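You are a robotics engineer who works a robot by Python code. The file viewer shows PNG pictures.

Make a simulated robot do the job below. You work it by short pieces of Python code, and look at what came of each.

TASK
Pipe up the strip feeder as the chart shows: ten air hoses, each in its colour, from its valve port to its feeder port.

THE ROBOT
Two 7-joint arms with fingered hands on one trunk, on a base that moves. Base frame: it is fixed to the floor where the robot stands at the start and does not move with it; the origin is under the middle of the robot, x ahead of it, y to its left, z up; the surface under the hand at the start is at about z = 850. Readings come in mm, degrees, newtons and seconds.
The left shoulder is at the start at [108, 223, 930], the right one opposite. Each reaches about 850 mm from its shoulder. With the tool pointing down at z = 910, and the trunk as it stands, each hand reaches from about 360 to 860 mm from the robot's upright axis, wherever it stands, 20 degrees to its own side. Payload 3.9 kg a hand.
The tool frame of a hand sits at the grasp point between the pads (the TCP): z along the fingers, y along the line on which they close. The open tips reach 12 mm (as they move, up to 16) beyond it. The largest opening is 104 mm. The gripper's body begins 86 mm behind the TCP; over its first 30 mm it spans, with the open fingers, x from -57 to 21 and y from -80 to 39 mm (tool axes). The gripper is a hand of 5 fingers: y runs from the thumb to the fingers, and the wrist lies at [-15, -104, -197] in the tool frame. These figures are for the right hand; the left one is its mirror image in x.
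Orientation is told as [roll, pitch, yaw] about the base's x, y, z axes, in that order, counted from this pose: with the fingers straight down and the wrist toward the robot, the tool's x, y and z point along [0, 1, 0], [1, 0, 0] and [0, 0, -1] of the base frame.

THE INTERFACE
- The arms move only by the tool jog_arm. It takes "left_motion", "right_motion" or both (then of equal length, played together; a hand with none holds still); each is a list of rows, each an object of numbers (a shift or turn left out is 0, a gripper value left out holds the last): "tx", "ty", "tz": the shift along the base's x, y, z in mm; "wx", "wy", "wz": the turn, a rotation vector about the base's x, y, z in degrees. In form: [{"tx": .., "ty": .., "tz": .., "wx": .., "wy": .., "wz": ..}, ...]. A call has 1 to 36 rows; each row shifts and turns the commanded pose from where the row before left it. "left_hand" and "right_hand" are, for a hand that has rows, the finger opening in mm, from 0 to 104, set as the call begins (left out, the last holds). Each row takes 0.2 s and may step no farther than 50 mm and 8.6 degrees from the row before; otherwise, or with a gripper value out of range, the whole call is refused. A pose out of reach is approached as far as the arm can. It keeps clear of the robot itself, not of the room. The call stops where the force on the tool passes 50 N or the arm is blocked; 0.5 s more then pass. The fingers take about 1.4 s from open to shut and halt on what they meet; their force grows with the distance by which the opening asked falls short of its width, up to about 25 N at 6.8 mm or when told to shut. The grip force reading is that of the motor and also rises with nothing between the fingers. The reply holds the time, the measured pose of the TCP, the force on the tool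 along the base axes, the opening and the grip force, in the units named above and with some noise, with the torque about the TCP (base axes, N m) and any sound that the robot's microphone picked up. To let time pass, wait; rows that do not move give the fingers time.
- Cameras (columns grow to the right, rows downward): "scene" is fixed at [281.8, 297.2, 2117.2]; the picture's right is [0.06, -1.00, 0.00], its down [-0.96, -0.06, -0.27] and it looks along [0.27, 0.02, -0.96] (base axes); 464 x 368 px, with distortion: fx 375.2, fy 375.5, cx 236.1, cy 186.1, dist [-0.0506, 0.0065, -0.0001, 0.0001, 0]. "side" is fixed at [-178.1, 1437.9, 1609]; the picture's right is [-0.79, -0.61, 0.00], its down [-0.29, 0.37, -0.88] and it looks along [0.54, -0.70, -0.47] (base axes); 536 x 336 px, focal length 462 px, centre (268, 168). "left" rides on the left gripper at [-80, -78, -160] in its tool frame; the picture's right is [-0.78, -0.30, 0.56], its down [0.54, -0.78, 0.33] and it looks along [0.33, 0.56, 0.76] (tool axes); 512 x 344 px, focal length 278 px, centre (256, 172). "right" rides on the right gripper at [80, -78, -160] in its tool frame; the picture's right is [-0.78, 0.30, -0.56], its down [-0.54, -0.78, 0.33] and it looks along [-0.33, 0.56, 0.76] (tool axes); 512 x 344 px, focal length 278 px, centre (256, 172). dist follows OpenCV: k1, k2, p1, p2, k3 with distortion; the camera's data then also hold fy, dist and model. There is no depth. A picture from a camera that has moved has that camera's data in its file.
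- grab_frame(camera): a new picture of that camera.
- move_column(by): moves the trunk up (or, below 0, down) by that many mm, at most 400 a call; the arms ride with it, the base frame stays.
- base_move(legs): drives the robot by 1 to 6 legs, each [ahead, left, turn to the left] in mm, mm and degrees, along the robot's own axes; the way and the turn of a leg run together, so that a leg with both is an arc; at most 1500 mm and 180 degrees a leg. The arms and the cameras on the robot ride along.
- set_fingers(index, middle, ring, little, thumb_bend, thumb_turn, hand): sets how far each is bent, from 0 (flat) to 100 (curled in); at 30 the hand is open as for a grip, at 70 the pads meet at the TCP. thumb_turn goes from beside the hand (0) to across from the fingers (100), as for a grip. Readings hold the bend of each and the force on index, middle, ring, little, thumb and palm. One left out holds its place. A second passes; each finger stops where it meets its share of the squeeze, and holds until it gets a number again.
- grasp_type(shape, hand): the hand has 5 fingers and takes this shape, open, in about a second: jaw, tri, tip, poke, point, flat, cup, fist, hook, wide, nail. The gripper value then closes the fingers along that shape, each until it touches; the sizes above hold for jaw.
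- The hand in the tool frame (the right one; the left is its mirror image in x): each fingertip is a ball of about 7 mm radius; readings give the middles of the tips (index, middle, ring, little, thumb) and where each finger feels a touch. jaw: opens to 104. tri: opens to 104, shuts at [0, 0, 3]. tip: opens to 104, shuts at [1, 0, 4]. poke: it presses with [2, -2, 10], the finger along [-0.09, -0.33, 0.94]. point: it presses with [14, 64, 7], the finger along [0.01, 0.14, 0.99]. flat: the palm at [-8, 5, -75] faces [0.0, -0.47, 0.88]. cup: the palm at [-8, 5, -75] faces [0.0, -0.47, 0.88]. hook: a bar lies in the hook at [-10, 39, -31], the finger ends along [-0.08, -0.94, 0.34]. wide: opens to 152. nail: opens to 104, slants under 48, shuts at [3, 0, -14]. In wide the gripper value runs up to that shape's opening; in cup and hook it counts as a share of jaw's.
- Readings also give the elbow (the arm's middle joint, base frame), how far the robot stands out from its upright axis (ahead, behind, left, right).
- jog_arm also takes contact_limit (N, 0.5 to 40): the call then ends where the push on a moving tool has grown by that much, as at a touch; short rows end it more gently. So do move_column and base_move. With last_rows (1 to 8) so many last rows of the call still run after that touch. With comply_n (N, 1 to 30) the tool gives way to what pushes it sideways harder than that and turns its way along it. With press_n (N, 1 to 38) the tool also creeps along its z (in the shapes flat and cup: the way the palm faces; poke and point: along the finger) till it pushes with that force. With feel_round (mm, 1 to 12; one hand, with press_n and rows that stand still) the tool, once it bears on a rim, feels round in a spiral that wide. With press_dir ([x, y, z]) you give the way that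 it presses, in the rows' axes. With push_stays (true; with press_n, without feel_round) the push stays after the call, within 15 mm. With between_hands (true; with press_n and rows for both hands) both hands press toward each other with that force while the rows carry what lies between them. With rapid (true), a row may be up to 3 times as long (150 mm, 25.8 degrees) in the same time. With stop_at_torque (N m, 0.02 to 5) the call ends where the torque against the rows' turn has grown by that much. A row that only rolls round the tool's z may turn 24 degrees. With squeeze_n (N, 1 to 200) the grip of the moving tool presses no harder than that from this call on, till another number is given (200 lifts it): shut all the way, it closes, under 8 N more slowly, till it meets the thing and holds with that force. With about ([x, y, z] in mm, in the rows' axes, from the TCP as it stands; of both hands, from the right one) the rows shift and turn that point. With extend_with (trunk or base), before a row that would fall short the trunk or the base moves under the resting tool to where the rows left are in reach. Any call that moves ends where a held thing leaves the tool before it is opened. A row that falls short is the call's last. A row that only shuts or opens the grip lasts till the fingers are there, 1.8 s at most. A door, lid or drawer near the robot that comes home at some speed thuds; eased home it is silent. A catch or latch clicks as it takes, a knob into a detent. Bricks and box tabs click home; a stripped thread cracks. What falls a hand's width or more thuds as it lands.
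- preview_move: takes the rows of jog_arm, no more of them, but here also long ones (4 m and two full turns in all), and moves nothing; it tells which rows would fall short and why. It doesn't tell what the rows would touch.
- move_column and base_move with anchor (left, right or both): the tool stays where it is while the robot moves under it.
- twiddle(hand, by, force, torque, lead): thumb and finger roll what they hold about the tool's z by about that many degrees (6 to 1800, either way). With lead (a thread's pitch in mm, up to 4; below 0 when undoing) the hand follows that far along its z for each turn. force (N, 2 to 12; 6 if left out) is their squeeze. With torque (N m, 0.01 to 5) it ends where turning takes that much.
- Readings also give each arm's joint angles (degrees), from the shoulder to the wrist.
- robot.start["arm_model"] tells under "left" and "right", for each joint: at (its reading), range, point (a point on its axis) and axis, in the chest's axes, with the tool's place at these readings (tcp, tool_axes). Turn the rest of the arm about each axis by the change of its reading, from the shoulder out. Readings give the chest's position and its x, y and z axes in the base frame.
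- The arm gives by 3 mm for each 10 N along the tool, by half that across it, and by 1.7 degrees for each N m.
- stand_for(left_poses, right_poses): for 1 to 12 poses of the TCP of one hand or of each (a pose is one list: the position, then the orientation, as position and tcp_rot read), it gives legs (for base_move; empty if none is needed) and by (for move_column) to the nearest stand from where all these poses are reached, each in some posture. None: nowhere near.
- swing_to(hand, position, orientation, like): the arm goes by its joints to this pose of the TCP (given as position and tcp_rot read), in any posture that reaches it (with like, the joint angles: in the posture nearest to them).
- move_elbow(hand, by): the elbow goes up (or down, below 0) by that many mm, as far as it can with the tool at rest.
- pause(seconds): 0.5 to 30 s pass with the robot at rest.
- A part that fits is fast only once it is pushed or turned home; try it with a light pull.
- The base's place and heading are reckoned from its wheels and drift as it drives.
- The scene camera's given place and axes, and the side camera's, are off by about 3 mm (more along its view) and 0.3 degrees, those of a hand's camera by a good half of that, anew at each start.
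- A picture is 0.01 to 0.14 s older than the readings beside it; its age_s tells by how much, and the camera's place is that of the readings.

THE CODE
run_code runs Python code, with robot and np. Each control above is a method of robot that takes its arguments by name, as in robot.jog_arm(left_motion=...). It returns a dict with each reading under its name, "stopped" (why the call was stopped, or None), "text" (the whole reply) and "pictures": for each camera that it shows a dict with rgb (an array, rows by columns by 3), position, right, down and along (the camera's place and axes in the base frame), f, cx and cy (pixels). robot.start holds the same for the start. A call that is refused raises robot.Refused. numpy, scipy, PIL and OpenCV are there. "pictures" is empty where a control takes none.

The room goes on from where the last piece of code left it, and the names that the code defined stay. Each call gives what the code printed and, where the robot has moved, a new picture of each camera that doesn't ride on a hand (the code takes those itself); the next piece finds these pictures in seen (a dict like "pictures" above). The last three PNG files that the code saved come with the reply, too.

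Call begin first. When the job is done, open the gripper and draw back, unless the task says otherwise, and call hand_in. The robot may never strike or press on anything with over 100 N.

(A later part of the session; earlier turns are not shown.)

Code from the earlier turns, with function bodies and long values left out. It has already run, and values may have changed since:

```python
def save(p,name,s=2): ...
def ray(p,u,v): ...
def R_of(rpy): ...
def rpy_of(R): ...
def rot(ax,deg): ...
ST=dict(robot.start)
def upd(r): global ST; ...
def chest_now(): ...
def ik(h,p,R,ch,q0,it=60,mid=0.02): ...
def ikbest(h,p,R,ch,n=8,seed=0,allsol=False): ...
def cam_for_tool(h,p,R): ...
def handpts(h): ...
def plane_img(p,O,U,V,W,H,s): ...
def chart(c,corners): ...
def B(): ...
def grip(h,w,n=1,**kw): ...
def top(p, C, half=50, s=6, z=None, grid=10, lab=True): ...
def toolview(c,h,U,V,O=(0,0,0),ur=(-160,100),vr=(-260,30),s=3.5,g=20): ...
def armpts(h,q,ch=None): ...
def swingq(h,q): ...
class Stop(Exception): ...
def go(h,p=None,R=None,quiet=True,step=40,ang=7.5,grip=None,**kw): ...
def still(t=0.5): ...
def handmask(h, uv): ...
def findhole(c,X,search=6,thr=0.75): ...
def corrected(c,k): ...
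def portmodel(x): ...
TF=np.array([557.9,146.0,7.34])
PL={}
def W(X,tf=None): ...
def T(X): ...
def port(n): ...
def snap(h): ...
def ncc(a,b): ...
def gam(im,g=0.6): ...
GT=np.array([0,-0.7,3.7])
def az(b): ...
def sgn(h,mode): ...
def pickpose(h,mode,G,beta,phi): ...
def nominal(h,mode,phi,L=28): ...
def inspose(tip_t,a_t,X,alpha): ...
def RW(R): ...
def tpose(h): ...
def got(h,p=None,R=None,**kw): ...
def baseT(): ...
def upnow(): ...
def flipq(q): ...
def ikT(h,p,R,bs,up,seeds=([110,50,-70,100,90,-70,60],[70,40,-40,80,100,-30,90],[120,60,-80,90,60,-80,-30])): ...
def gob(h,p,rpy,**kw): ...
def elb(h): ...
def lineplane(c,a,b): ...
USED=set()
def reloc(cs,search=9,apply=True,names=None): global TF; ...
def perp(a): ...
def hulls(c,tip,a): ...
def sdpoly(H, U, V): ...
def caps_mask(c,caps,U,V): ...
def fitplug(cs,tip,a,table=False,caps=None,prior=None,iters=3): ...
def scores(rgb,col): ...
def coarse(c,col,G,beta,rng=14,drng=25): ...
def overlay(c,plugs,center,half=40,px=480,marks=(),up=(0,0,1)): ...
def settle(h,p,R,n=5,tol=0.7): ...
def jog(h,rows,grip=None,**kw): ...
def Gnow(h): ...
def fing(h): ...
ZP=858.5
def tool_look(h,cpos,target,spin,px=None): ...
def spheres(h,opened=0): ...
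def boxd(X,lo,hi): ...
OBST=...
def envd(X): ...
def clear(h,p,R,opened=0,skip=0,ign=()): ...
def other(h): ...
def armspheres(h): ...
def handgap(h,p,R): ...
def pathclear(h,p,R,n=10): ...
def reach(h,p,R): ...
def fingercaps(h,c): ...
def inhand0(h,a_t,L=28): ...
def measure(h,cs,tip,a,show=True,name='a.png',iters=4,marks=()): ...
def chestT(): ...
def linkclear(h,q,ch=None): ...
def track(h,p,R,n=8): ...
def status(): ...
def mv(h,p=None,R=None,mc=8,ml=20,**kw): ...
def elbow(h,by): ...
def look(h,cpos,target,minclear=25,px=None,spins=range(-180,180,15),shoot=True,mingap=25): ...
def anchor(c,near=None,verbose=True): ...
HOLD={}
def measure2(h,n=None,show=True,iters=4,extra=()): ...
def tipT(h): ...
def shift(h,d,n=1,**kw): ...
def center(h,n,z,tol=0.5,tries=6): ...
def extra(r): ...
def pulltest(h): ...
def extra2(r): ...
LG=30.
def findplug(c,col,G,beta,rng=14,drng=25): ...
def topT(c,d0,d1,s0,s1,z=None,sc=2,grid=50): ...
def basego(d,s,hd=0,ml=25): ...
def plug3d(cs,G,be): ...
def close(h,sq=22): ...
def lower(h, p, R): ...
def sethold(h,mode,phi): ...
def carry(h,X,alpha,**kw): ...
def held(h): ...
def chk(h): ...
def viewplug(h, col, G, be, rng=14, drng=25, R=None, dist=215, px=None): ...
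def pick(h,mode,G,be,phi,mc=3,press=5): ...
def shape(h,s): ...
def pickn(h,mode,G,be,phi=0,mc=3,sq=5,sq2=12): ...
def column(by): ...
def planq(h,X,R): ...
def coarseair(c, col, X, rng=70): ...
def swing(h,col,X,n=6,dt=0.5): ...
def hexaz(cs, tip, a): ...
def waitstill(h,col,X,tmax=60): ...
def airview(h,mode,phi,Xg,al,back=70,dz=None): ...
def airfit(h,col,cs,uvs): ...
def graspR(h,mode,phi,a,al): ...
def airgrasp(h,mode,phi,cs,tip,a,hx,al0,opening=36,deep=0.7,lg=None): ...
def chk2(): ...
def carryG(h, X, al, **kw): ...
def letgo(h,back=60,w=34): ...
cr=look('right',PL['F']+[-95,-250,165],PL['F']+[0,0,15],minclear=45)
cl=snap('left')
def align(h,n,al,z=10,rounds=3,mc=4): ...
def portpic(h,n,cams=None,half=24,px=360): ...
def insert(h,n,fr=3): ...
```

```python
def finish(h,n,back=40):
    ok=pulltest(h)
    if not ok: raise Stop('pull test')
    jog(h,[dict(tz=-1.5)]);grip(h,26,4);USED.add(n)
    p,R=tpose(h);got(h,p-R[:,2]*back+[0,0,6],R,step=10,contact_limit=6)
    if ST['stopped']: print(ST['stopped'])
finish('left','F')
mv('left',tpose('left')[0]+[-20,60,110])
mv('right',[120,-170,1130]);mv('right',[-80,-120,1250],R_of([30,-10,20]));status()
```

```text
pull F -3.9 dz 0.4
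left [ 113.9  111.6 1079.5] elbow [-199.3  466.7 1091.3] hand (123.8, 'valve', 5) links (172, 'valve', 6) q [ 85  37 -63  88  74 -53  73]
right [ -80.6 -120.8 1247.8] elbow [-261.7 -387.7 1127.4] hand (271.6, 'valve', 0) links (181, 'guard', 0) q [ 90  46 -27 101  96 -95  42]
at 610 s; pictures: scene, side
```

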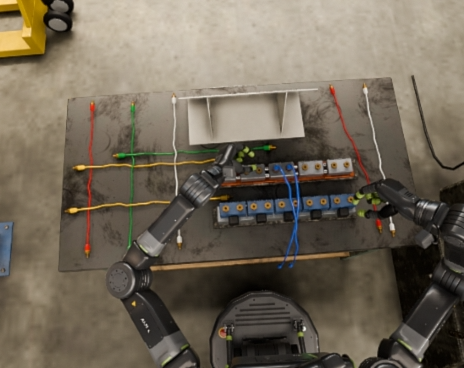

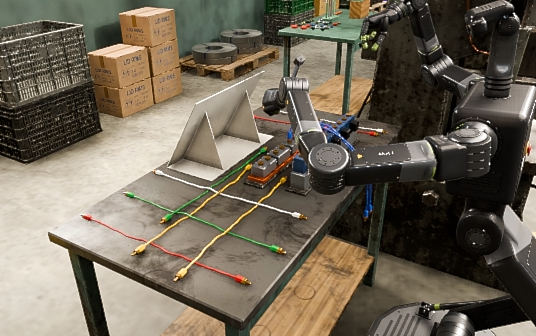

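```python
OBST['pillar']=([-60,1460,0],[240,1740,3000])
def home(h,z=1200):
    b=baseT();s=1 if h=='left' else -1
    return mv(h,[b[0]+430,b[1]+s*200,z],R_of([-20*s,-10,-15*s]))
home('left');home('right')
basego(-500,780,0)
h='right';shape(h,'nail');grip(h,27,2)
G=T([520,881,ZP]);be=90
mv(h,[G[0],G[1]-60,1080],R_of([0,0,0]))
G,be,im=viewplug(h,'yellow',G,be,rng=20);status();save(im,'a.png',1)
```

```text
base [-509.9  788.4   -1.2] up 169.0
yellow G [ 55.5 727.5 858.5] beta 92.9
left [ -79.4  994.6 1201.9] elbow [-317.6 1299.5 1161.5] hand (320.2, 'pillar', 22) links (234, 'pillar', 0) q [103  64 -51 114  97 -82  46]
right [ 87.4 684.9 905.1] elbow [-194.8  430.3 1035.2] hand (42.0, 'table', 0) links (122, 'table', 0) q [ 75  26 -66  90  42 -83  55]
at 625 s; pictures: scene, side, a.png
```

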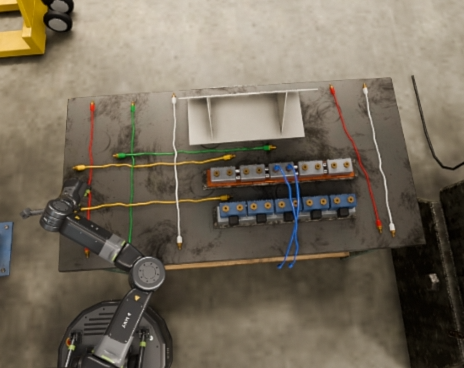

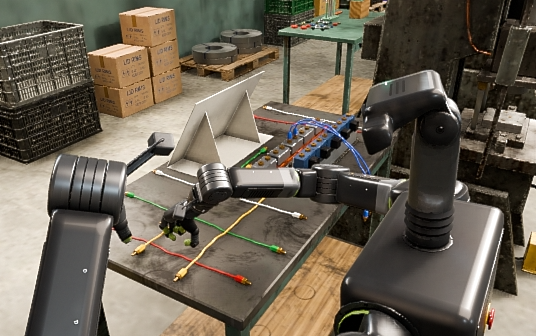

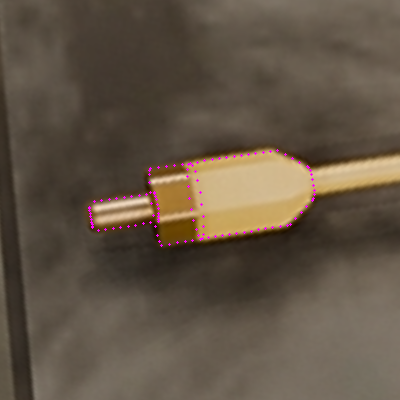

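```python
import io,contextlib
def quiet(f,*a,**k):
    buf=io.StringIO()
    try:
        with contextlib.redirect_stdout(buf): r=f(*a,**k)
    except Exception:
        print(buf.getvalue());raise
    global LOG;LOG=buf.getvalue();return r
ok=quiet(pickn,h,'a',G,be,0);print(ok);fing(h)
if not ok: print(LOG);raise Stop('pick')
R0=tpose(h)[1]
for X in ([55,750,950],[55,770,1050],[55,770,1130]):
    planq(h,X,R0);chk(h)
column(80);chk(h)
R1=rot('x',40)@rot('y',-45)@R0
planq(h,[50,750,1330],R1);chk(h);status()
```

```text
True
  w 8.4 gf 12.6 ff [10.2, 0.0, 0.1, 0.0, 10.3, 0.0] tips [4.2, 10.3, -13.5] [3.4, -13.8, -15.0] G [ 53.6 727.  879.1] F [0.6, -0.6, 0.3]
left [ -80.   994.5 1281.3] elbow [-288.5 1271.9 1208.9] hand (320.0, 'pillar', 22) links (230, 'pillar', 0) q [ 86  55 -33 111  89 -92  45]
right [  59.7  755.3 1320.5] elbow [-189.7  471.7 1154.8] hand (356.3, 'chart', 17) links (239, 'table', 0) q [ 79  18 -44 110  14 -86  84]
at 645 s; pictures: scene, side
```

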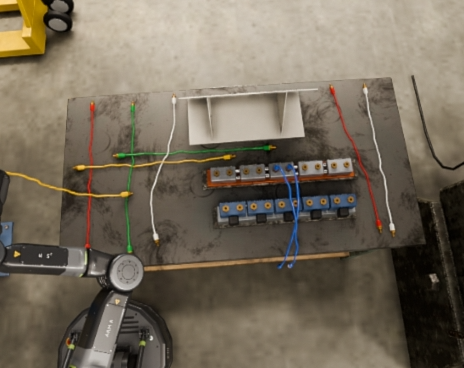

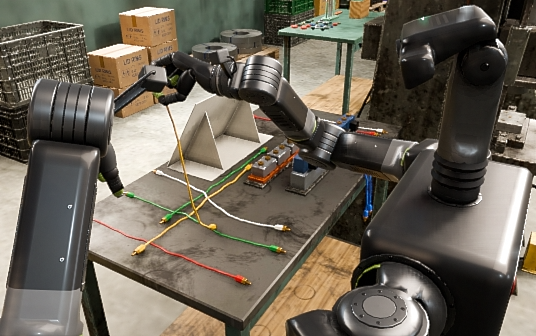

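```python
planq(h,[10,680,1375],R1);chk(h);still(1);planq(h,[0,665,1420],R1);planq(h,[0,665,1510],R1);chk(h)
def hangguess(h):
    p,R=tpose(h);a=R@HOLD[h][1];g=Gnow(h);return g-np.array([a[0],a[1],0])*38-[0,0,515]
def airlocate(h,mode,phi,col,Xg,als,back=70):
    cs=[];us=[]
    for i,al in enumerate(als):
        airview(h,mode,phi,Xg,al,back=back+(25 if i==0 else 0));c,u=waitstill(h,col,Xg);cs.append(c);us.append(u)
        o,d=ray(c,*u)
        if i==0: Xg=T(o+d*((W(Xg)-o)@d))
    tip,a,hx,ims=airfit(h,col,cs,us)
    return cs,tip,a,hx,ims
Xg=hangguess('right');print(Xg)
grip('left',36,1)
cs,tip,a,hx,ims=airlocate('left','b',52,'yellow',Xg,(-100,-55));save(np.hstack(ims),'a.png',1);status()
```

```text
[  2.9 633.9 994.6]
  air G [  9.5 619.7 988.4] axis [0.04, -0.01, -1.0] tri [0.2, 0.2] hex 32 (3.3)
left [-35.7 689.6 967.6] elbow [-254.7 1008.6  982.9] hand (105.4, 'table', 0) links (184, 'table', 4) q [ 46   3 -63 106  -3 -98 112]
right [  13.8  664.5 1499.8] elbow [-197.3  448.6 1281.9] hand (383.9, 'chart', 0) links (348, 'valve', 0) q [101  21 -31  97  32 -95  70]
at 694 s; pictures: scene, side, a.png
```

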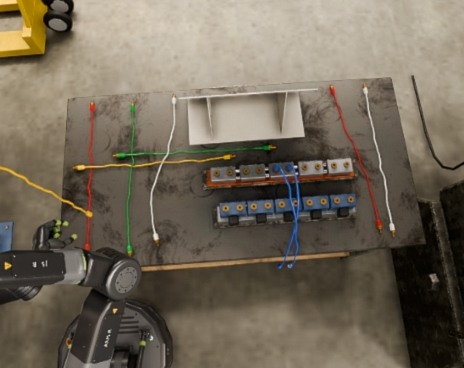

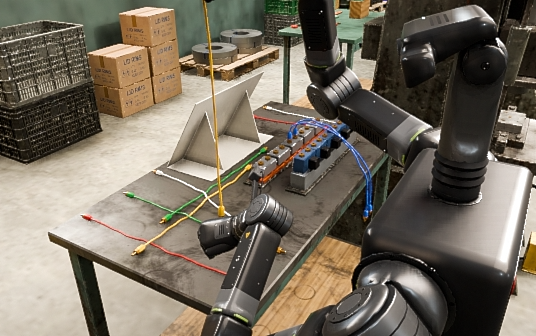

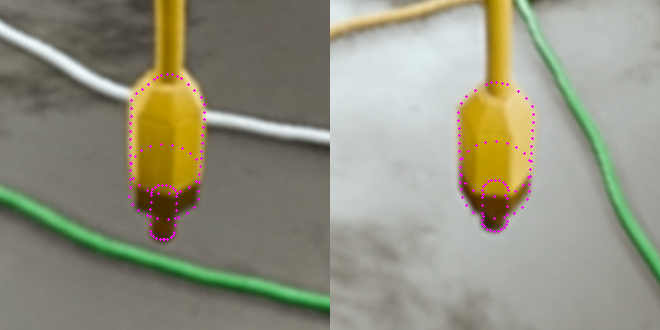

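```python
def airgrasp(h,mode,phi,cs,tip,a,hx,al0,opening=36,deep=0.7,lg=None):
    lg=lg or LG
    aT=rot('z',-TF[2])@a;Gh=T(tip-lg*a)
    al=al0+((hx+90-al0+30)%60-30)
    R=graspR(h,mode,phi,aT,al);p=Gh+az(al)*deep-R@GT
    mv(h,p-az(al)*55,R,grip=opening);got(h,p-az(al)*14,R,step=12);settle(h,p-az(al)*14,R,n=2,tol=1.5);still()
    c=snap(h);g0=tip-LG*a;a0=a.copy();vd=g0-c['position'];vd/=np.linalg.norm(vd)
    tip,a=fitplug([c],tip,a,iters=3,caps=[fingercaps(h,c)],prior=lambda t,an:np.r_[(t-LG*an-g0)/3,np.ones(30)*((t-LG*an-g0)@vd)/0.3,np.tile((an-a0)/0.01,10)])
    ims=[overlay(c,[(tip,a)],tip-22*a,half=36,px=330)['ov']];dG=T(tip-lg*a)-Gh;print('  al %.0f correction'%al,dG)
    if mode=='b':
        # steep view: keep the height, put the correction into the level plane
        vT=rot('z',-TF[2])@vd;dG=0.7*(dG-vT*dG[2]/vT[2])
    if np.linalg.norm(dG)<6: p=p+dG
    got(h,p,R,step=6);settle(h,p,R,n=4,tol=1.0)
    quiet(close,h,22);jog(h,[{}]*3,grip=0,squeeze_n=22);fing(h);ok=held(h) and ST[h+'_gripper_force']>12
    if ok: sethold(h,mode,phi)
    c=snap(h);ims.append(overlay(c,[],W(Gnow(h)),half=36,px=330)['ov'])
    return ok,ims
ok,ims=airgrasp('left','b',56,cs,tip,a,hx,-85);print(ok);save(np.hstack(ims),'a.png',1);status()
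```

```text
al -58 correction [ 0.2 -0.6  0.1]
  w 7.1 gf 22.0 ff [20.5, 0.1, 0.0, 0.1, 20.6, 0.0] tips [-1.2, 9.4, 4.2] [-0.4, -12.6, 2.3] G [  9.  618.2 989.1] F [-0.3, 0.5, 0.2]
True
left [  8.9 621.1 991.3] elbow [-193.3  966.  1079.6] hand (129.4, 'table', 5) links (215, 'table', 4) q [ 67  -4 -76  87  15 -91 123]
right [  13.7  664.4 1499.9] elbow [-198.   455.7 1279.8] hand (384.0, 'chart', 0) links (348, 'valve', 0) q [101  21 -31  97  33 -95  70]
at 704 s; pictures: scene, side, a.png
```

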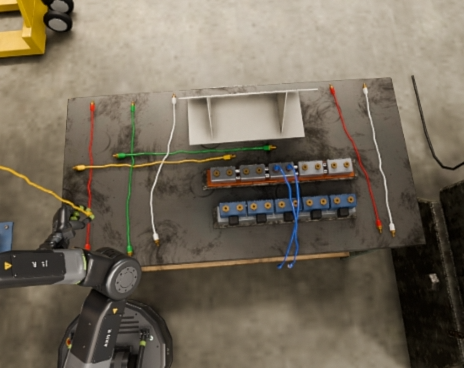

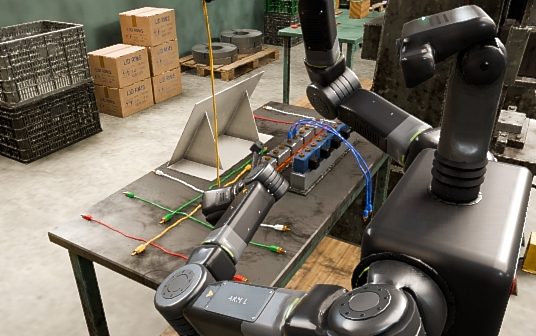

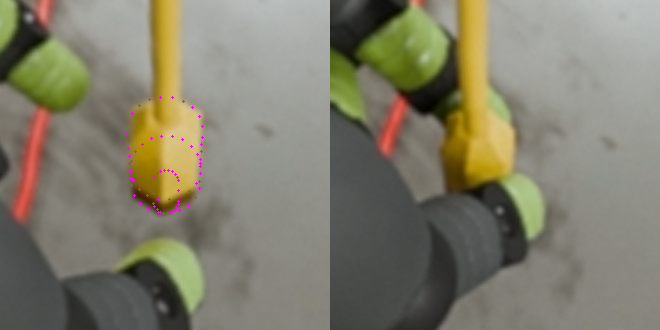

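```python
carryG('left',[70,730,1110],-85,step=25);chk2()
Ra=pickpose('right','a',[0,0,0],160,-15)[1]
planq('right',[-60,620,1300],Ra);chk2()
carryG('right',[-110,600,1200],20,step=25,ang=6);chk2();status()
```

```text
left [  69.3  729.9 1111.7] elbow [-178.1 1095.8 1158.3] hand (249.3, 'table', 0) links (319, 'pillar', 0) q [ 79  18 -63  89  51 -71  82]
right [ -96.9  604.1 1204. ] elbow [-445.9  297.4 1032.5] hand (253.0, 'table', 23) links (281, 'table', 0) q [  13   54    7  135  102  -41 -110]
at 714 s; pictures: scene, side
```

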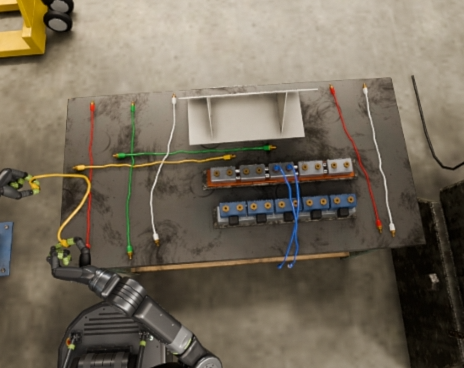

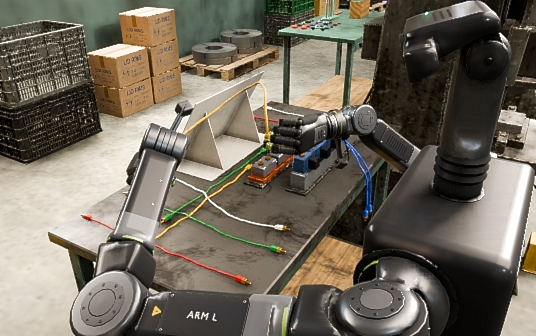

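```python
carryG('left',[90,740,1160],-85,step=25);carryG('right',[-150,640,1200],25,step=25);chk2()
basego(-600,170,0);chk2()
column(-90);chk2()
carryG('right',[-235,90,1060],30,step=25);chk2()
carryG('left',[125,90,1040],-88,step=25);chk2();status()
carryG('right',[-235,110,900],30,step=20);chk2()
```

```text
base [-598.4  152.    -1.1] up 254.0
left [ 128.    92.7 1042.2] elbow [-241.8  354.9 1138.4] hand (97.9, 'plugF', 0) links (167, 'valve', 5) q [ 87   0 -57  37  62 -56  45]
right [-224.3   99.9 1065.2] elbow [-511.7 -288.8  923.8] hand (185.4, 'sol', 5) links (219, 'guard', 0) q [  15   43  -20  142   79  -36 -109]
at 729 s; pictures: scene, side
```

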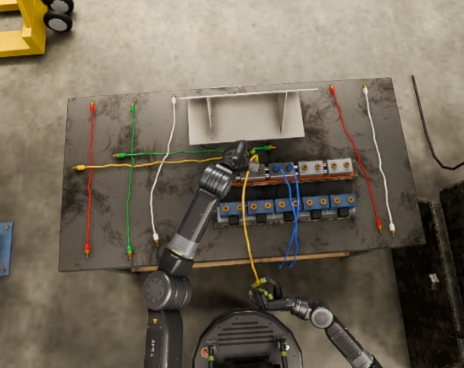

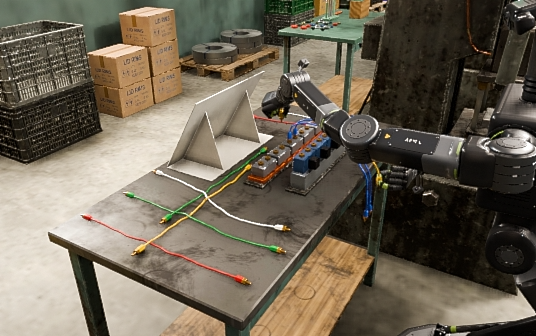

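```python
def park(h,s,al,z=770):
    carryG(h,[-195,s,z],al,step=15,contact_limit=2.5);chk(other(h));print('parked',ST['stopped'],Gnow(h))
    letgo(h,60,w=36)
carryG('left',[135,78,985],-88,step=15);chk2()
park('right',95,30)
mv('right',[-280,40,860]);mv('right',[-250,-20,1100]);shape('right','tip');grip('right',14,1)
mv('right',[-160,-90,1160],R_of([50,-15,35]));status()
```

```text
right hand would fall short: row 2, 3 (row 2: joint 7 at its end (1 is at the shoulder); short by 13.0 mm and 1.0 degrees; another posture of the arm reaches the last pose; with extend_with the robot looks for a place from which the rows are in reach)
right fingertips at the last pose, as now bent (base frame): [[346.0, 224.0, 771.0], [319.0, 187.0, 784.0], [314.0, 182.0, 800.0], [311.0, 176.0, 811.0], [360.0, 204.0, 771.0]]
Traceback (most recent call last):
  File "code64", line 5, in carry
    p,R=inspose(*HOLD[h],X,alpha);return mv(h,p,R,**kw)
                                         ~~^^^^^^^^^^^^
  File "code50", line 25, in mv
    r=got(h,p,R,**kw);lk=linkclear(h,ST[h+'_joint angles'])
  File "code37", line 19, in got
    def got(h,p=None,R=None,**kw): return go(h,None if p is None else W(p),None if R is None else RW(R),**kw)
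                                          ~~^^^^^^^^^^^^^^^^^^^^^^^^^^^^^^^^^^^^^^^^^^^^^^^^^^^^^^^^^^^^^^^^^
  File "code28", line 7, in go
    if not t.startswith('every row'): print(t); raise Stop('unreachable')
                                                ^^^^^^^^^^^^^^^^^^^^^^^^^
Stop: unreachable
at 730 s; pictures: scene, side
```

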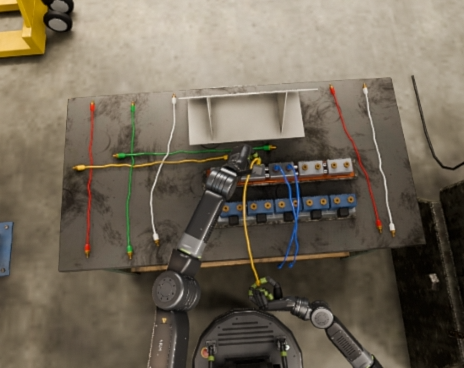

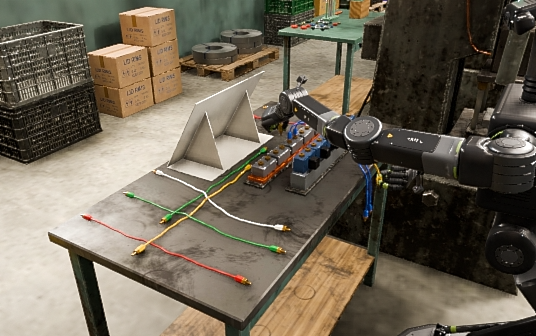

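```python
def unrolled(h,deg):
    q=np.array(ST[h+'_joint angles']);q[6]+=deg;return armpts(h,q,chestT())[1]
print(ST['right_joint angles'])
Rr=unrolled('right',45);print(Rr@HOLD['right'][1])
def park(h,X,R):
    mv(h,np.array(X,float)-R@inhand0(h,np.zeros(3)),R,step=15,contact_limit=2.5);chk(other(h));print('parked',ST['stopped'],Gnow(h))
    letgo(h,60,w=36)
planq('right',[-230,100,870],Rr)
park('right',[-200,90,775],Rr);status()
```

```text
[-2.1, 34.4, -26.4, 123.1, 100.7, -30.8, -160.1]
[-0.6  0.3 -0.7]
parked None [-200.2   90.1  775.6]
left [135.9  81.2 986.2] elbow [-246.5  331.3 1123.5] hand (51.1, 'plugF', 5) links (121, 'valve', 6) q [ 85  -4 -64  28  68 -47  41]
right [-230.    63.1  801.5] elbow [-610.6 -243.   884.1] hand (71.0, 'table', 5) links (166, 'table', 7) q [  -7   33  -19  106  123  -44 -143]
at 740 s; pictures: scene, side
```

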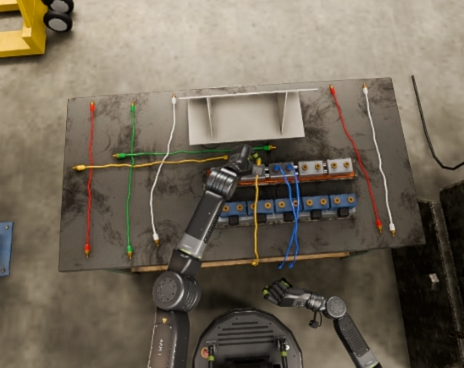

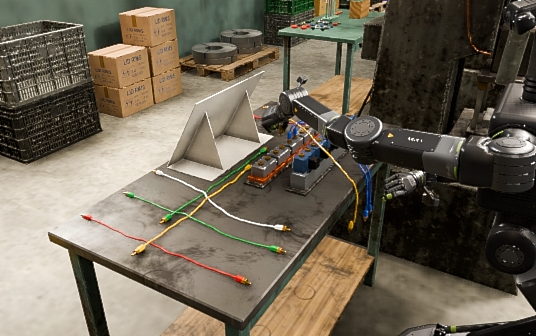

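```python
def baseanchor(d,s,anchor):
    x,y,h0=ST['robot x, y, heading'];tw=W([d,s,0]);v=rot('z',-h0)@(tw-[x,y,0]);assert d<=-455
    r=upd(robot.base_move(legs=[[float(v[0]),float(v[1]),0]],anchor=anchor))
    if r['stopped']: print(r['stopped'])
    print('base',baseT(),'up',upnow())
def observe(h,n,off=(-95,250,185),minclear=35):
    o=other(h);sg=-1 if o=='right' else 1
    c=look(o,PL[n]+[off[0],sg*off[1],off[2]],PL[n]+[0,0,15],minclear=minclear)
    reloc([c,snap(h)]);quiet(measure2,h,n);print(LOG.split('\n')[-2])
mv('right',[-270,20,880]);mv('right',[-250,-40,1130],R_of([20,-20,35]));shape('right','tip');grip('right',14,1)
mv('right',[-170,-70,1170],R_of([50,-15,35]))
baseanchor(-510,140,'left');chk('left');status()
observe('left','G')
quiet(align,'left','G',-88);print(LOG)
```

```text
base [-508.5  140.3   -0.6] up 201.0
left [138.3  79.5 986.6] elbow [-161.6  429.5 1098. ] hand (49.6, 'plugF', 5) links (115, 'valve', 6) q [ 80  16 -72  72  56 -54  72]
right [ -80.7  -83.8 1170.2] elbow [-381.5 -385.1 1224.6] hand (196.2, 'valve', 15) links (124, 'guard', 0) q [-54 110  66  96 164 -58 -18]
Traceback (most recent call last):
  File "code100", line 14, in <module>
    observe('left','G')
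    ~~~~~~~^^^^^^^^^^^^
  File "code100", line 9, in observe
    c=look(o,PL[n]+[off[0],sg*off[1],off[2]],PL[n]+[0,0,15],minclear=minclear)
  File "code52", line 15, in look
    raise Stop('no look pose %d'%len(C))
Stop: no look pose 6
at 755 s; pictures: scene, side
```

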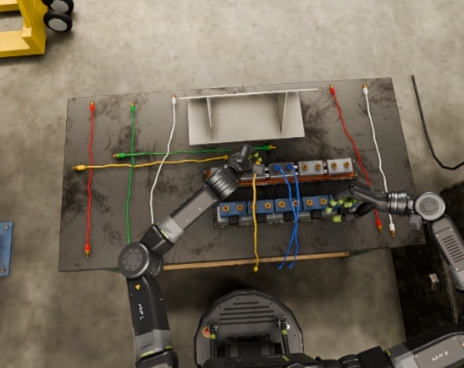

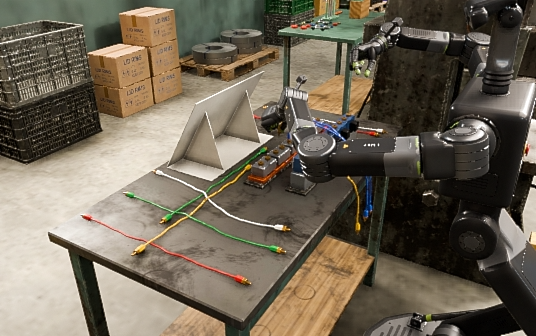

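```python
SEEDS=([110,50,-70,100,100,-70,40],[70,40,-40,80,100,-30,90],[120,60,-80,90,60,-80,-30],[80,20,-70,90,40,-60,0])
def goodq(h,p,R):
    ch=chestT();best=None
    for q0 in SEEDS:
        q,e,m=ik(h,p,R,ch,q0,it=40)
        if e<3 and q[1]<88 and q[5]<5 and (best is None or m>best[0]): best=(m,q)
    return None if best is None else best[1]
def reposture(h,p=None,R=None,q=None):
    p0,R0=tpose(h);p=p0 if p is None else np.array(p,float);R=R0 if R is None else R
    q=goodq(h,p,R) if q is None else q
    q0=np.array(ST[h+'_joint angles']);ch=chestT();worst=[]
    for t in np.linspace(0,1,13):
        X,Rt,*_=armpts(h,q0+(q-q0)*t,ch);worst.append(min(clear(h,X,Rt)[0],linkclear(h,q0+(q-q0)*t,ch)[0],handgap(h,X,Rt)))
    print('reposture',np.round(q),'min clearance',round(min(worst)))
    if min(worst)<60: raise Stop('swing clearance')
    upd(robot.swing_to(hand=h,position=[float(x) for x in W(p)],orientation=[float(x) for x in rpy_of(RW(R))],like=[float(x) for x in q]))
    print('  q',ST[h+'_joint angles'])
reposture('right',[-70,-80,1220]);status()
```

```text
reposture [ 73.  57. -33.  91. 127. -78.  13.] min clearance 94
  q [-24.6, 125.8, 25.9, 90.8, 12.2, 60.7, 146.0]
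left [138.3  79.4 986.8] elbow [-163.1  433.2 1096.9] hand (49.6, 'plugF', 5) links (115, 'valve', 6) q [ 81  16 -72  72  56 -54  72]
right [ -69.3  -79.6 1219.8] elbow [-383.3 -343.7 1324.8] hand (242.3, 'valve', 5) links (165, 'guard', 0) q [-25 126  26  91  12  61 146]
at 759 s; pictures: scene, side
```

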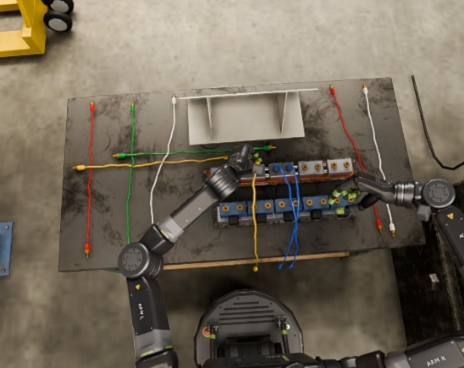

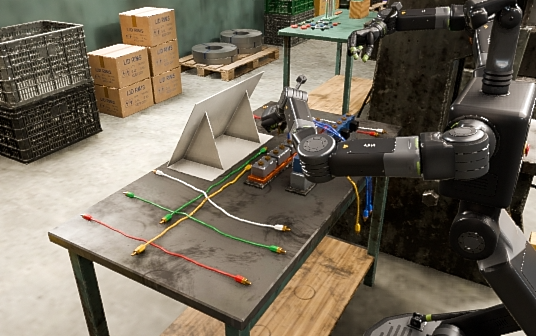

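```python
def jointpath(h,q1,ts=(0.25,0.75,1),dry=False,mc=60):
    q0=np.array(ST[h+'_joint angles']);q1=np.array(q1,float);ch=chestT();worst=[]
    for t in np.linspace(0,1,13):
        X,Rt,*_=armpts(h,q0+(q1-q0)*t,ch);worst.append(min(clear(h,X,Rt)[0],linkclear(h,q0+(q1-q0)*t,ch)[0],handgap(h,X,Rt)))
        if dry and round(t*12)%3==0: print(round(t,2),X,round(worst[-1]))
    if dry: return
    if min(worst)<mc: raise Stop('swing clearance %s'%np.round(worst))
    for t in ts:
        q=q0+(q1-q0)*t;X,Rt,*_=armpts(h,q)
        try: upd(robot.swing_to(hand=h,position=[float(x) for x in X],orientation=[float(x) for x in rpy_of(Rt)],like=[float(x) for x in q]))
        except robot.Refused as e: print('refused',t);continue
        dq=np.abs(np.array(ST[h+'_joint angles'])-q).max();print('  t',t,np.round(ST[h+'_joint angles']),round(dq))
        if dq>45: raise Stop('other posture')
jointpath('right',[100,45,-55,91,115,-70,25],dry=True)
jointpath('right',[100,45,-55,91,115,-70,25],ts=(0.25,0.7,1));status()
```

```text
0.0 [ -71.3  -80.6 1220.6] 165
0.25 [  -6.8 -279.  1353.9] 107
0.5 [  39.7 -389.8 1305.9] 96
0.75 [  89.6 -204.6 1256.4] 144
1.0 [ -45.9   38.8 1277. ] 109
  t 0.25 [  0. 132. -19.  91.  82.  54.  94.] 45
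  t 0.7 [-16. 125.   5.  91.  86.  19. 102.] 79
Traceback (most recent call last):
  File "code102", line 16, in <module>
    jointpath('right',[100,45,-55,91,115,-70,25],ts=(0.25,0.7,1));status()
    ~~~~~~~~~^^^^^^^^^^^^^^^^^^^^^^^^^^^^^^^^^^^^^^^^^^^^^^^^^^^^
  File "code102", line 14, in jointpath
    if dq>45: raise Stop('other posture')
              ^^^^^^^^^^^^^^^^^^^^^^^^^^^
Stop: other posture
at 764 s; pictures: scene, side
```

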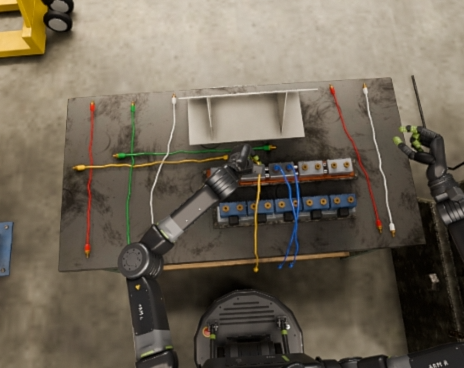

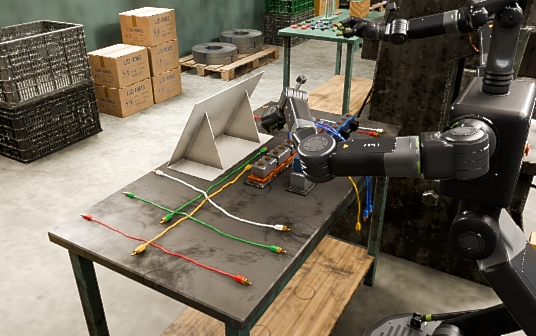

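```python
for q in ([115,10,-50,60,100,-60,0],[110,5,-40,70,100,-60,0]):
    X,Rt,sh,el,wr=armpts('right',q,chestT());print(q,X,rpy_of(Rt),el,wr,handgap('right',X,Rt))
    print([np.round(s[1]).astype(int).tolist() for s in ikbest('right',X,Rt,chestT(),14,allsol=True) if s[1][1]>90])
jointpath('right',[110,15,-40,70,100,-60,0],dry=True)
```

```text
[115, 10, -50, 60, 100, -60, 0] [   3.9  225.5 1443.1] [  9.1 -41.4  58.6] [-190.3 -131.8 1292.6] [ -63.9   26.  1518.3] 228.55195844563866
[]
[110, 5, -40, 70, 100, -60, 0] [ -87.   274.5 1456.6] [  7.  -46.7  74.4] [-177.9 -105.9 1269.3] [-106.5   59.  1513.4] 261.5887761372476
[]
0.0 [  88.3 -259.3 1255.9] 154
0.25 [  37.4 -443.8 1264. ] 97
0.5 [  96.2 -378.5 1229.4] 119
0.75 [ 131.1 -110.3 1343.4] 201
1.0 [ -34.4  187.6 1473.1] 263
at 764 s; pictures: none, as the robot has not moved
```

```python
OBST['wheel']=([-720,-800,1250],[-180,-570,1900])
qg=np.array([110,15,-40,70,100,-60,0.]);X,Rt,*_=armpts('right',qg,chestT())
try: mv('right',[20,-60,1400],Rt)
except Stop as e: print(e)
status();jointpath('right',qg,dry=True)
```

```text
left [138.5  79.6 986.6] elbow [-164.2  431.5 1096.6] hand (49.6, 'plugF', 5) links (116, 'valve', 6) q [ 81  16 -72  72  56 -55  72]
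right [  19.8  -60.3 1400.5] elbow [-328.3 -276.1 1372. ] hand (277.0, 'wheel', 22) links (223, 'wheel', 0) q [-31 142  36  59  33  69 110]
0.0 [  17.   -61.2 1401.6] 223
0.25 [ -63.5 -450.4 1536.9] -3
0.5 [ -17.4 -612.6 1351.8] -38
0.75 [ 167.7 -279.  1353.6] 187
1.0 [ -34.5  188.5 1473.3] 263
at 767 s; pictures: scene, side
```

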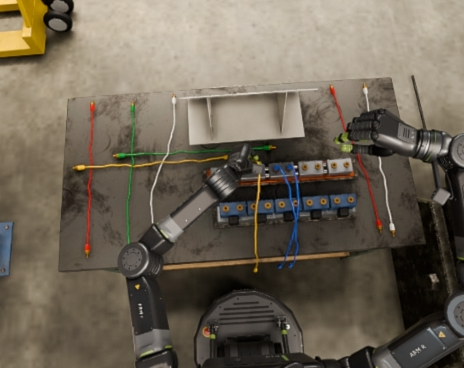

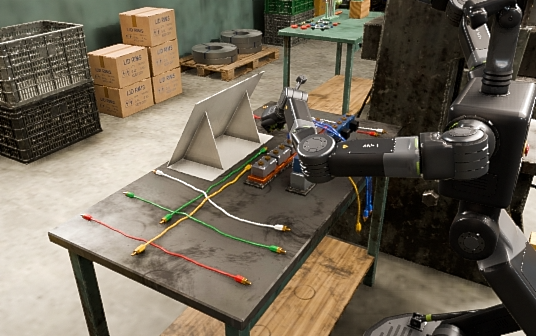

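```python
def observe(h,n,offs=((-95,250,185),(-150,240,190),(-200,210,200),(-240,160,210)),minclear=35):
    o=other(h);sg=-1 if o=='right' else 1
    for off in offs:
        try: c=look(o,PL[n]+[off[0],sg*off[1],off[2]],PL[n]+[0,0,15],minclear=minclear);break
        except Stop as e: print(off,e)
    else: raise Stop('no view')
    reloc([c,snap(h)]);quiet(measure2,h,n);print(LOG.split('\n')[-2])
mv('right',[-20,-90,1180],R_of([40,-25,55]));status()
observe('left','G')
```

```text
left [138.4  79.4 986.7] elbow [-161.6  428.5 1097.8] hand (49.6, 'plugF', 5) links (115, 'valve', 6) q [ 80  16 -72  72  56 -54  72]
right [ -20.1  -89.3 1178.6] elbow [-299.1 -296.5 1318.7] hand (191.3, 'valve', 5) links (199, 'wheel', 0) q [-44 138  28  69  24  80 118]
look right spin -120 tcp [ 134.5   -4.  1071.3] (104.6, 'plugF', 0) 71 elbow [-232.2 -259.7 1266.8] (193, 'valve', 7)
reloc G J K shift [-2.43, -1.41, 0.06] max err 0.2 med 0.1
tip [-2.8  1.4 50.9] tilt d -10.9 s 5.8 | phi 48.6 L 20.0 off [-3.5 -0.8  2.7] gf 15.2
at 773 s; pictures: scene, side, a.png
```

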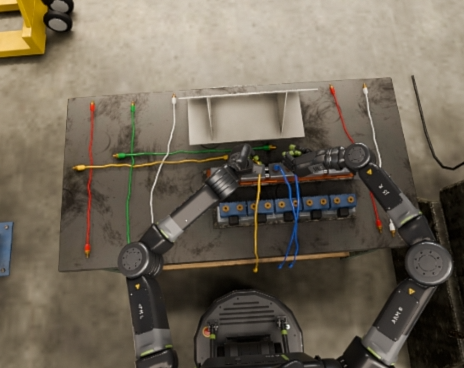

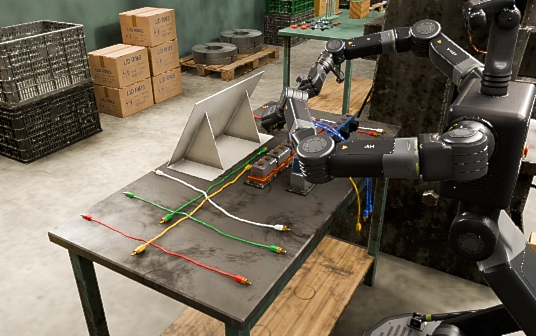

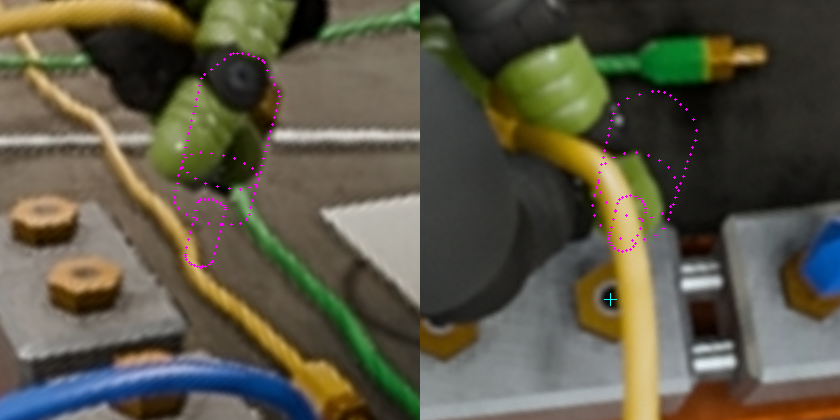

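```python
fing('left');print(ST['left_bend'])
cr=snap('right');cl=snap('left');g=W(Gnow('left'))
save(np.hstack([overlay(cr,[],g+[0,0,25],half=70,px=600)['ov'],overlay(cl,[],g+[0,0,15],half=70,px=600)['ov']]),'a.png',1)
```

```text
w 1.1 gf 15.2 ff [4.3, 1.8, 0.0, 0.1, 1.4, 0.1] tips [-4.0, -9.8, -1.6] [5.1, 1.5, -2.0] G [136.8  81.8 987.9] F [0.4, -0.4, -0.3]
[75.0, 100.0, 100.0, 100.0, 74.0, 100.0]
at 773 s; pictures: a.png
```

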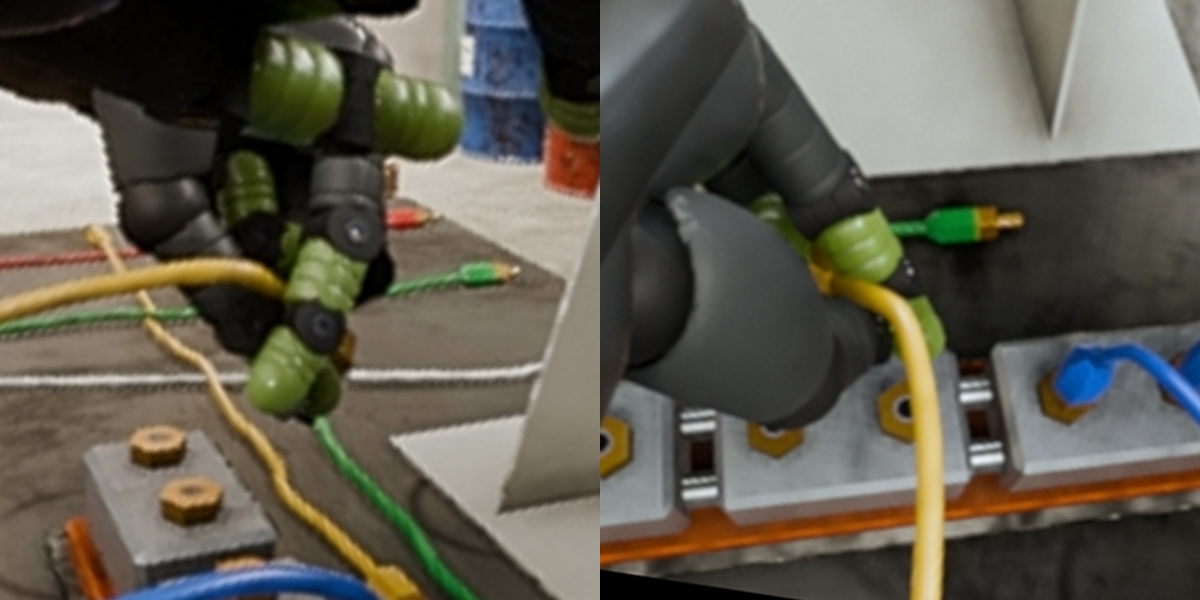

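```python
mv('right',[-20,-100,1220],R_of([40,-25,55]))
h='left';R0=tpose(h)[1]
for X in ([150,110,1080],[160,170,1180],[150,300,1260],[110,450,1300]):
    mv(h,X,R0,step=15);print(ST[h+'_finger forces'],ST[h+'_force'],ST['stopped'])
```

```text
[4.3, 2.0, 0.1, 0.0, 1.5, 0.1] [0.2, -0.6, -0.4] None
[4.2, 2.3, 0.0, 0.1, 1.5, 0.0] [-0.8, -0.4, -0.8] None
[4.4, 2.4, 0.0, 0.0, 2.5, 0.0] [0.0, -0.1, -0.7] None
[4.1, 3.0, 0.1, 0.1, 2.3, 0.0] [0.1, -0.2, 0.9] None
at 787 s; pictures: scene, side
```

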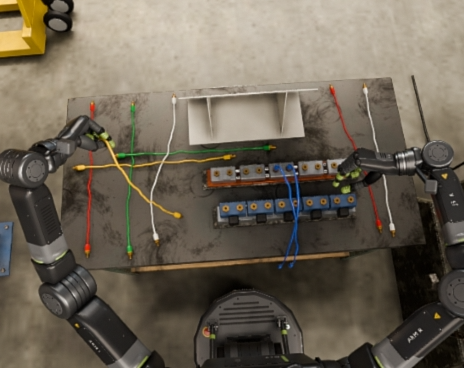

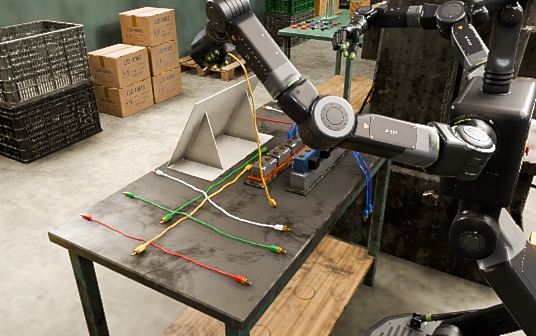

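```python
mv(h,[110,480,1270],R0,step=20);basego(-508,300,0)
Rv=R_of([-15,0,0])
mv(h,[110,650,1100],Rv,step=20);mv(h,[105,690,960],Rv,step=20);mv(h,[100,700,885],Rv,step=12,contact_limit=3)
r=grip(h,45,5);extra2(r);upd(robot.grasp_type(shape='tip',hand=h));mv(h,[100,700,960],Rv,step=10);fing(h)
mv(h,[60,680,1120],R_of([0,10,0]));still();c=snap(h);save(c,'a.png',1.5)
```

```text
base [-506.3  301.3   -1.2] up 204.0
  w 103.9 gf 0.0 ff [0.1, 0.0, 0.0, 0.0, 0.1, 0.1] tips [0.1, 57.3, 1.6] [-0.2, -60.0, 1.3] G [ 99.4 698.6 959.4] F [0.1, 0.3, -0.8]
at 808 s; pictures: scene, side, a.png
```

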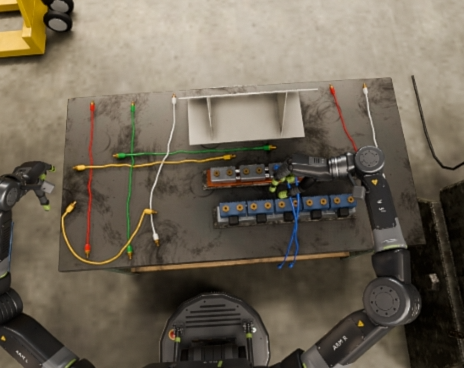

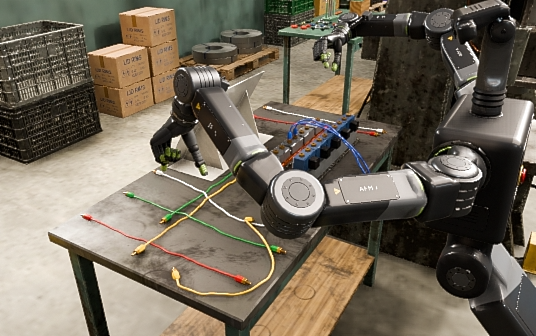

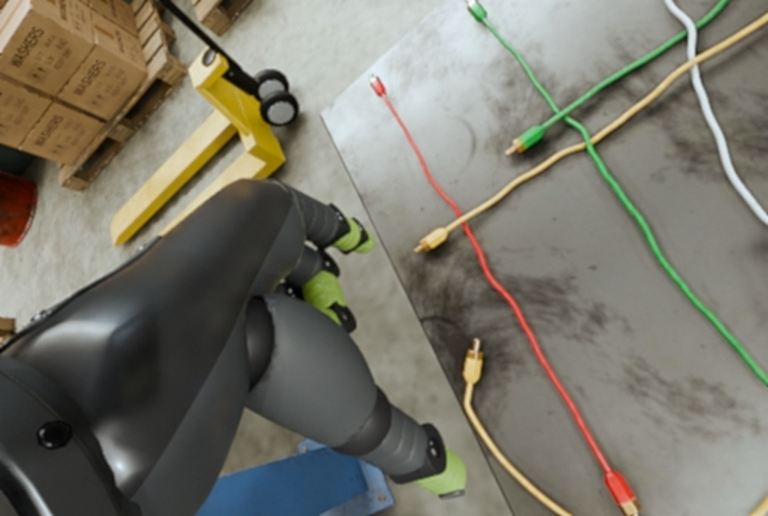

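```python
grip('left',30,1);home('left');mv('right',[-40,100,1330])
basego(-560,700,0)
qg=np.array([110,15,-40,70,100,-60,0.]);jointpath('right',qg,dry=True)
X,Rt,*_=armpts('right',qg,chestT());print(handgap('right',X,Rt))
jointpath('right',qg,ts=(0.3,0.75,1),mc=50);status()
```

```text
base [-563.7  696.1   -1.2] up 204.0
0.0 [ -94.7  492.4 1329.6] 389
0.25 [-124.8  165.7 1508. ] 440
0.5 [ -86.7  -42.6 1373.5] 292
0.75 [ 113.5  263.2 1362.5] 231
1.0 [ -89.6  744.7 1476.4] 212
211.9026155588044
refused 0.3
refused 0.75
refused 1
left [-131.5  895.9 1199.4] elbow [-369.6 1201.1 1166.6] hand (356.0, 'table', 5) links (333, 'pillar', 0) q [ 89  64 -44 117  92 -81  46]
right [ -94.   493.4 1330.6] elbow [-364.6  276.8 1358.6] hand (394.3, 'chart', 17) links (398, 'valve', 7) q [-36 141  40  60  20  85 138]
at 816 s; pictures: scene, side
```

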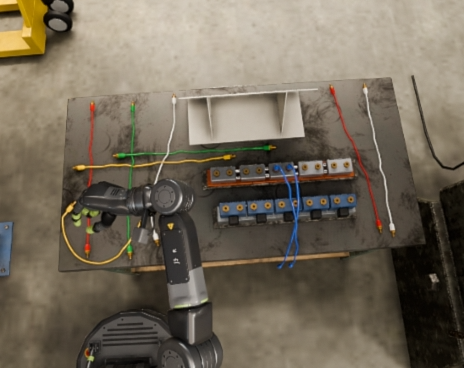

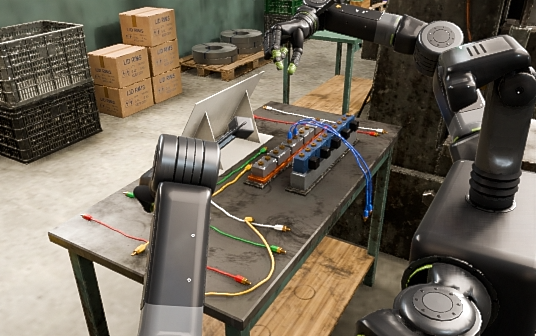

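```python
def legok(h,qa,qb):
    ch=chestT();Xs=np.array([armpts(h,qa+(qb-qa)*t,ch)[0] for t in np.linspace(0,1,9)]);d=Xs[-1]-Xs[0]
    t=np.clip((Xs-Xs[0])@d/(d@d+1e-6),0,1);dev=np.linalg.norm(Xs-Xs[0]-t[:,None]*d,axis=1).max();sink=min(Xs[0,2],Xs[-1,2])-Xs[:,2].min()
    cl=min(min(clear(h,*armpts(h,qa+(qb-qa)*t,ch)[:2])[0],linkclear(h,qa+(qb-qa)*t,ch)[0],handgap(h,*armpts(h,qa+(qb-qa)*t,ch)[:2])) for t in np.linspace(0,1,7))
    return round(dev),round(sink),round(cl),Xs[-1]
def swings(h,qs,dry=False):
    qa=np.array(ST[h+'_joint angles'])
    for q in qs:
        q=np.array(q,float);o=legok(h,qa,q);print(q,o)
        if dry: qa=q;continue
        if o[2]<80: raise Stop('clearance')
        X,Rt,*_=armpts(h,q)
        upd(robot.swing_to(hand=h,position=[float(x) for x in X],orientation=[float(x) for x in rpy_of(Rt)],like=[float(x) for x in q]))
        qa=np.array(ST[h+'_joint angles']);print('   got',np.round(qa))
        if np.abs(qa-q).max()>40: raise Stop('other posture')
qs=[[10,115,10,90,20,60,100],[60,65,-25,95,40,50,80],[85,45,-45,90,90,-50,40]]
swings('right',qs,dry=True)
swings('right',qs);status()
```

```text
[ 10. 115.  10.  90.  20.  60. 100.] (13, 0, 389, array([-165.6,  378.5, 1372.8]))
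[ 60.  65. -25.  95.  40.  50.  80.] (61, 0, 272, array([-167.5,  374.5, 1439.6]))
[ 85.  45. -45.  90.  90. -50.  40.] (120, 0, 248, array([  18.4,  555.5, 1279.1]))
[ 10. 115.  10.  90.  20.  60. 100.] (13, 0, 389, array([-165.6,  378.5, 1372.8]))
   got [ 11. 121.   3.  90.  29.  63.  93.]
[ 60.  65. -25.  95.  40.  50.  80.] (66, 0, 274, array([-168.3,  372.8, 1441.4]))
Traceback (most recent call last):
  File "code110", line 19, in <module>
    swings('right',qs);status()
    ~~~~~~^^^^^^^^^^^^
  File "code110", line 14, in swings
    upd(robot.swing_to(hand=h,position=[float(x) for x in X],orientation=[float(x) for x in rpy_of(Rt)],like=[float(x) for x in q]))
        ~~~~~~~~~~~~~~^^^^^^^^^^^^^^^^^^^^^^^^^^^^^^^^^^^^^^^^^^^^^^^^^^^^^^^^^^^^^^^^^^^^^^^^^^^^^^^^^^^^^^^^^^^^^^^^^^^^^^^^^^^^^
Refused: it found no way there; nothing moved
at 819 s; pictures: scene, side
```

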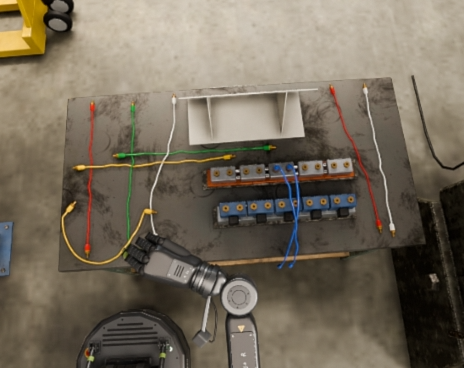

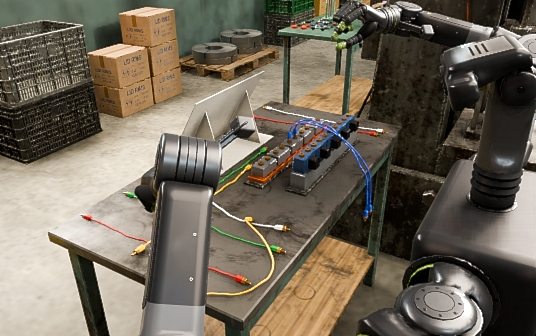

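```python
for q in ([85,45,-45,90,90,-50,40],[100,40,-60,90,100,-70,40],[100,30,-50,80,60,-60,60],[100,35,-55,90,-40,70,140],[90,45,-45,90,20,60,120]):
    try: swings('right',[q]);break
    except (robot.Refused,Stop) as e: print('  ',e)
status()
```

```text
[ 85.  45. -45.  90.  90. -50.  40.] (238, 0, 249, array([  17.8,  553.9, 1281.3]))
   it found no way there; nothing moved
[100.  40. -60.  90. 100. -70.  40.] (251, 0, 262, array([ -54.5,  614.9, 1239.9]))
   it found no way there; nothing moved
[100.  30. -50.  80.  60. -60.  60.] (264, 22, 250, array([  72.9,  592.8, 1362.6]))
   it found no way there; nothing moved
[100.  35. -55.  90. -40.  70. 140.] (92, 19, 200, array([-179.1,  671.4, 1295.8]))
   it found no way there; nothing moved
[ 90.  45. -45.  90.  20.  60. 120.] (72, 0, 261, array([-244.1,  540.5, 1471.1]))
   got [-31. 135.  44.  90.  72.  92.  89.]
   other posture
left [-132.   895.6 1199.3] elbow [-369.6 1201.1 1166.6] hand (355.8, 'table', 5) links (334, 'pillar', 0) q [ 89  64 -44 117  92 -82  46]
right [-243.8  541.9 1471.3] elbow [-401.   250.  1353.9] hand (384.9, 'valve', 22) links (393, 'valve', 7) q [-31 135  44  90  72  92  89]
at 821 s; pictures: scene, side
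```

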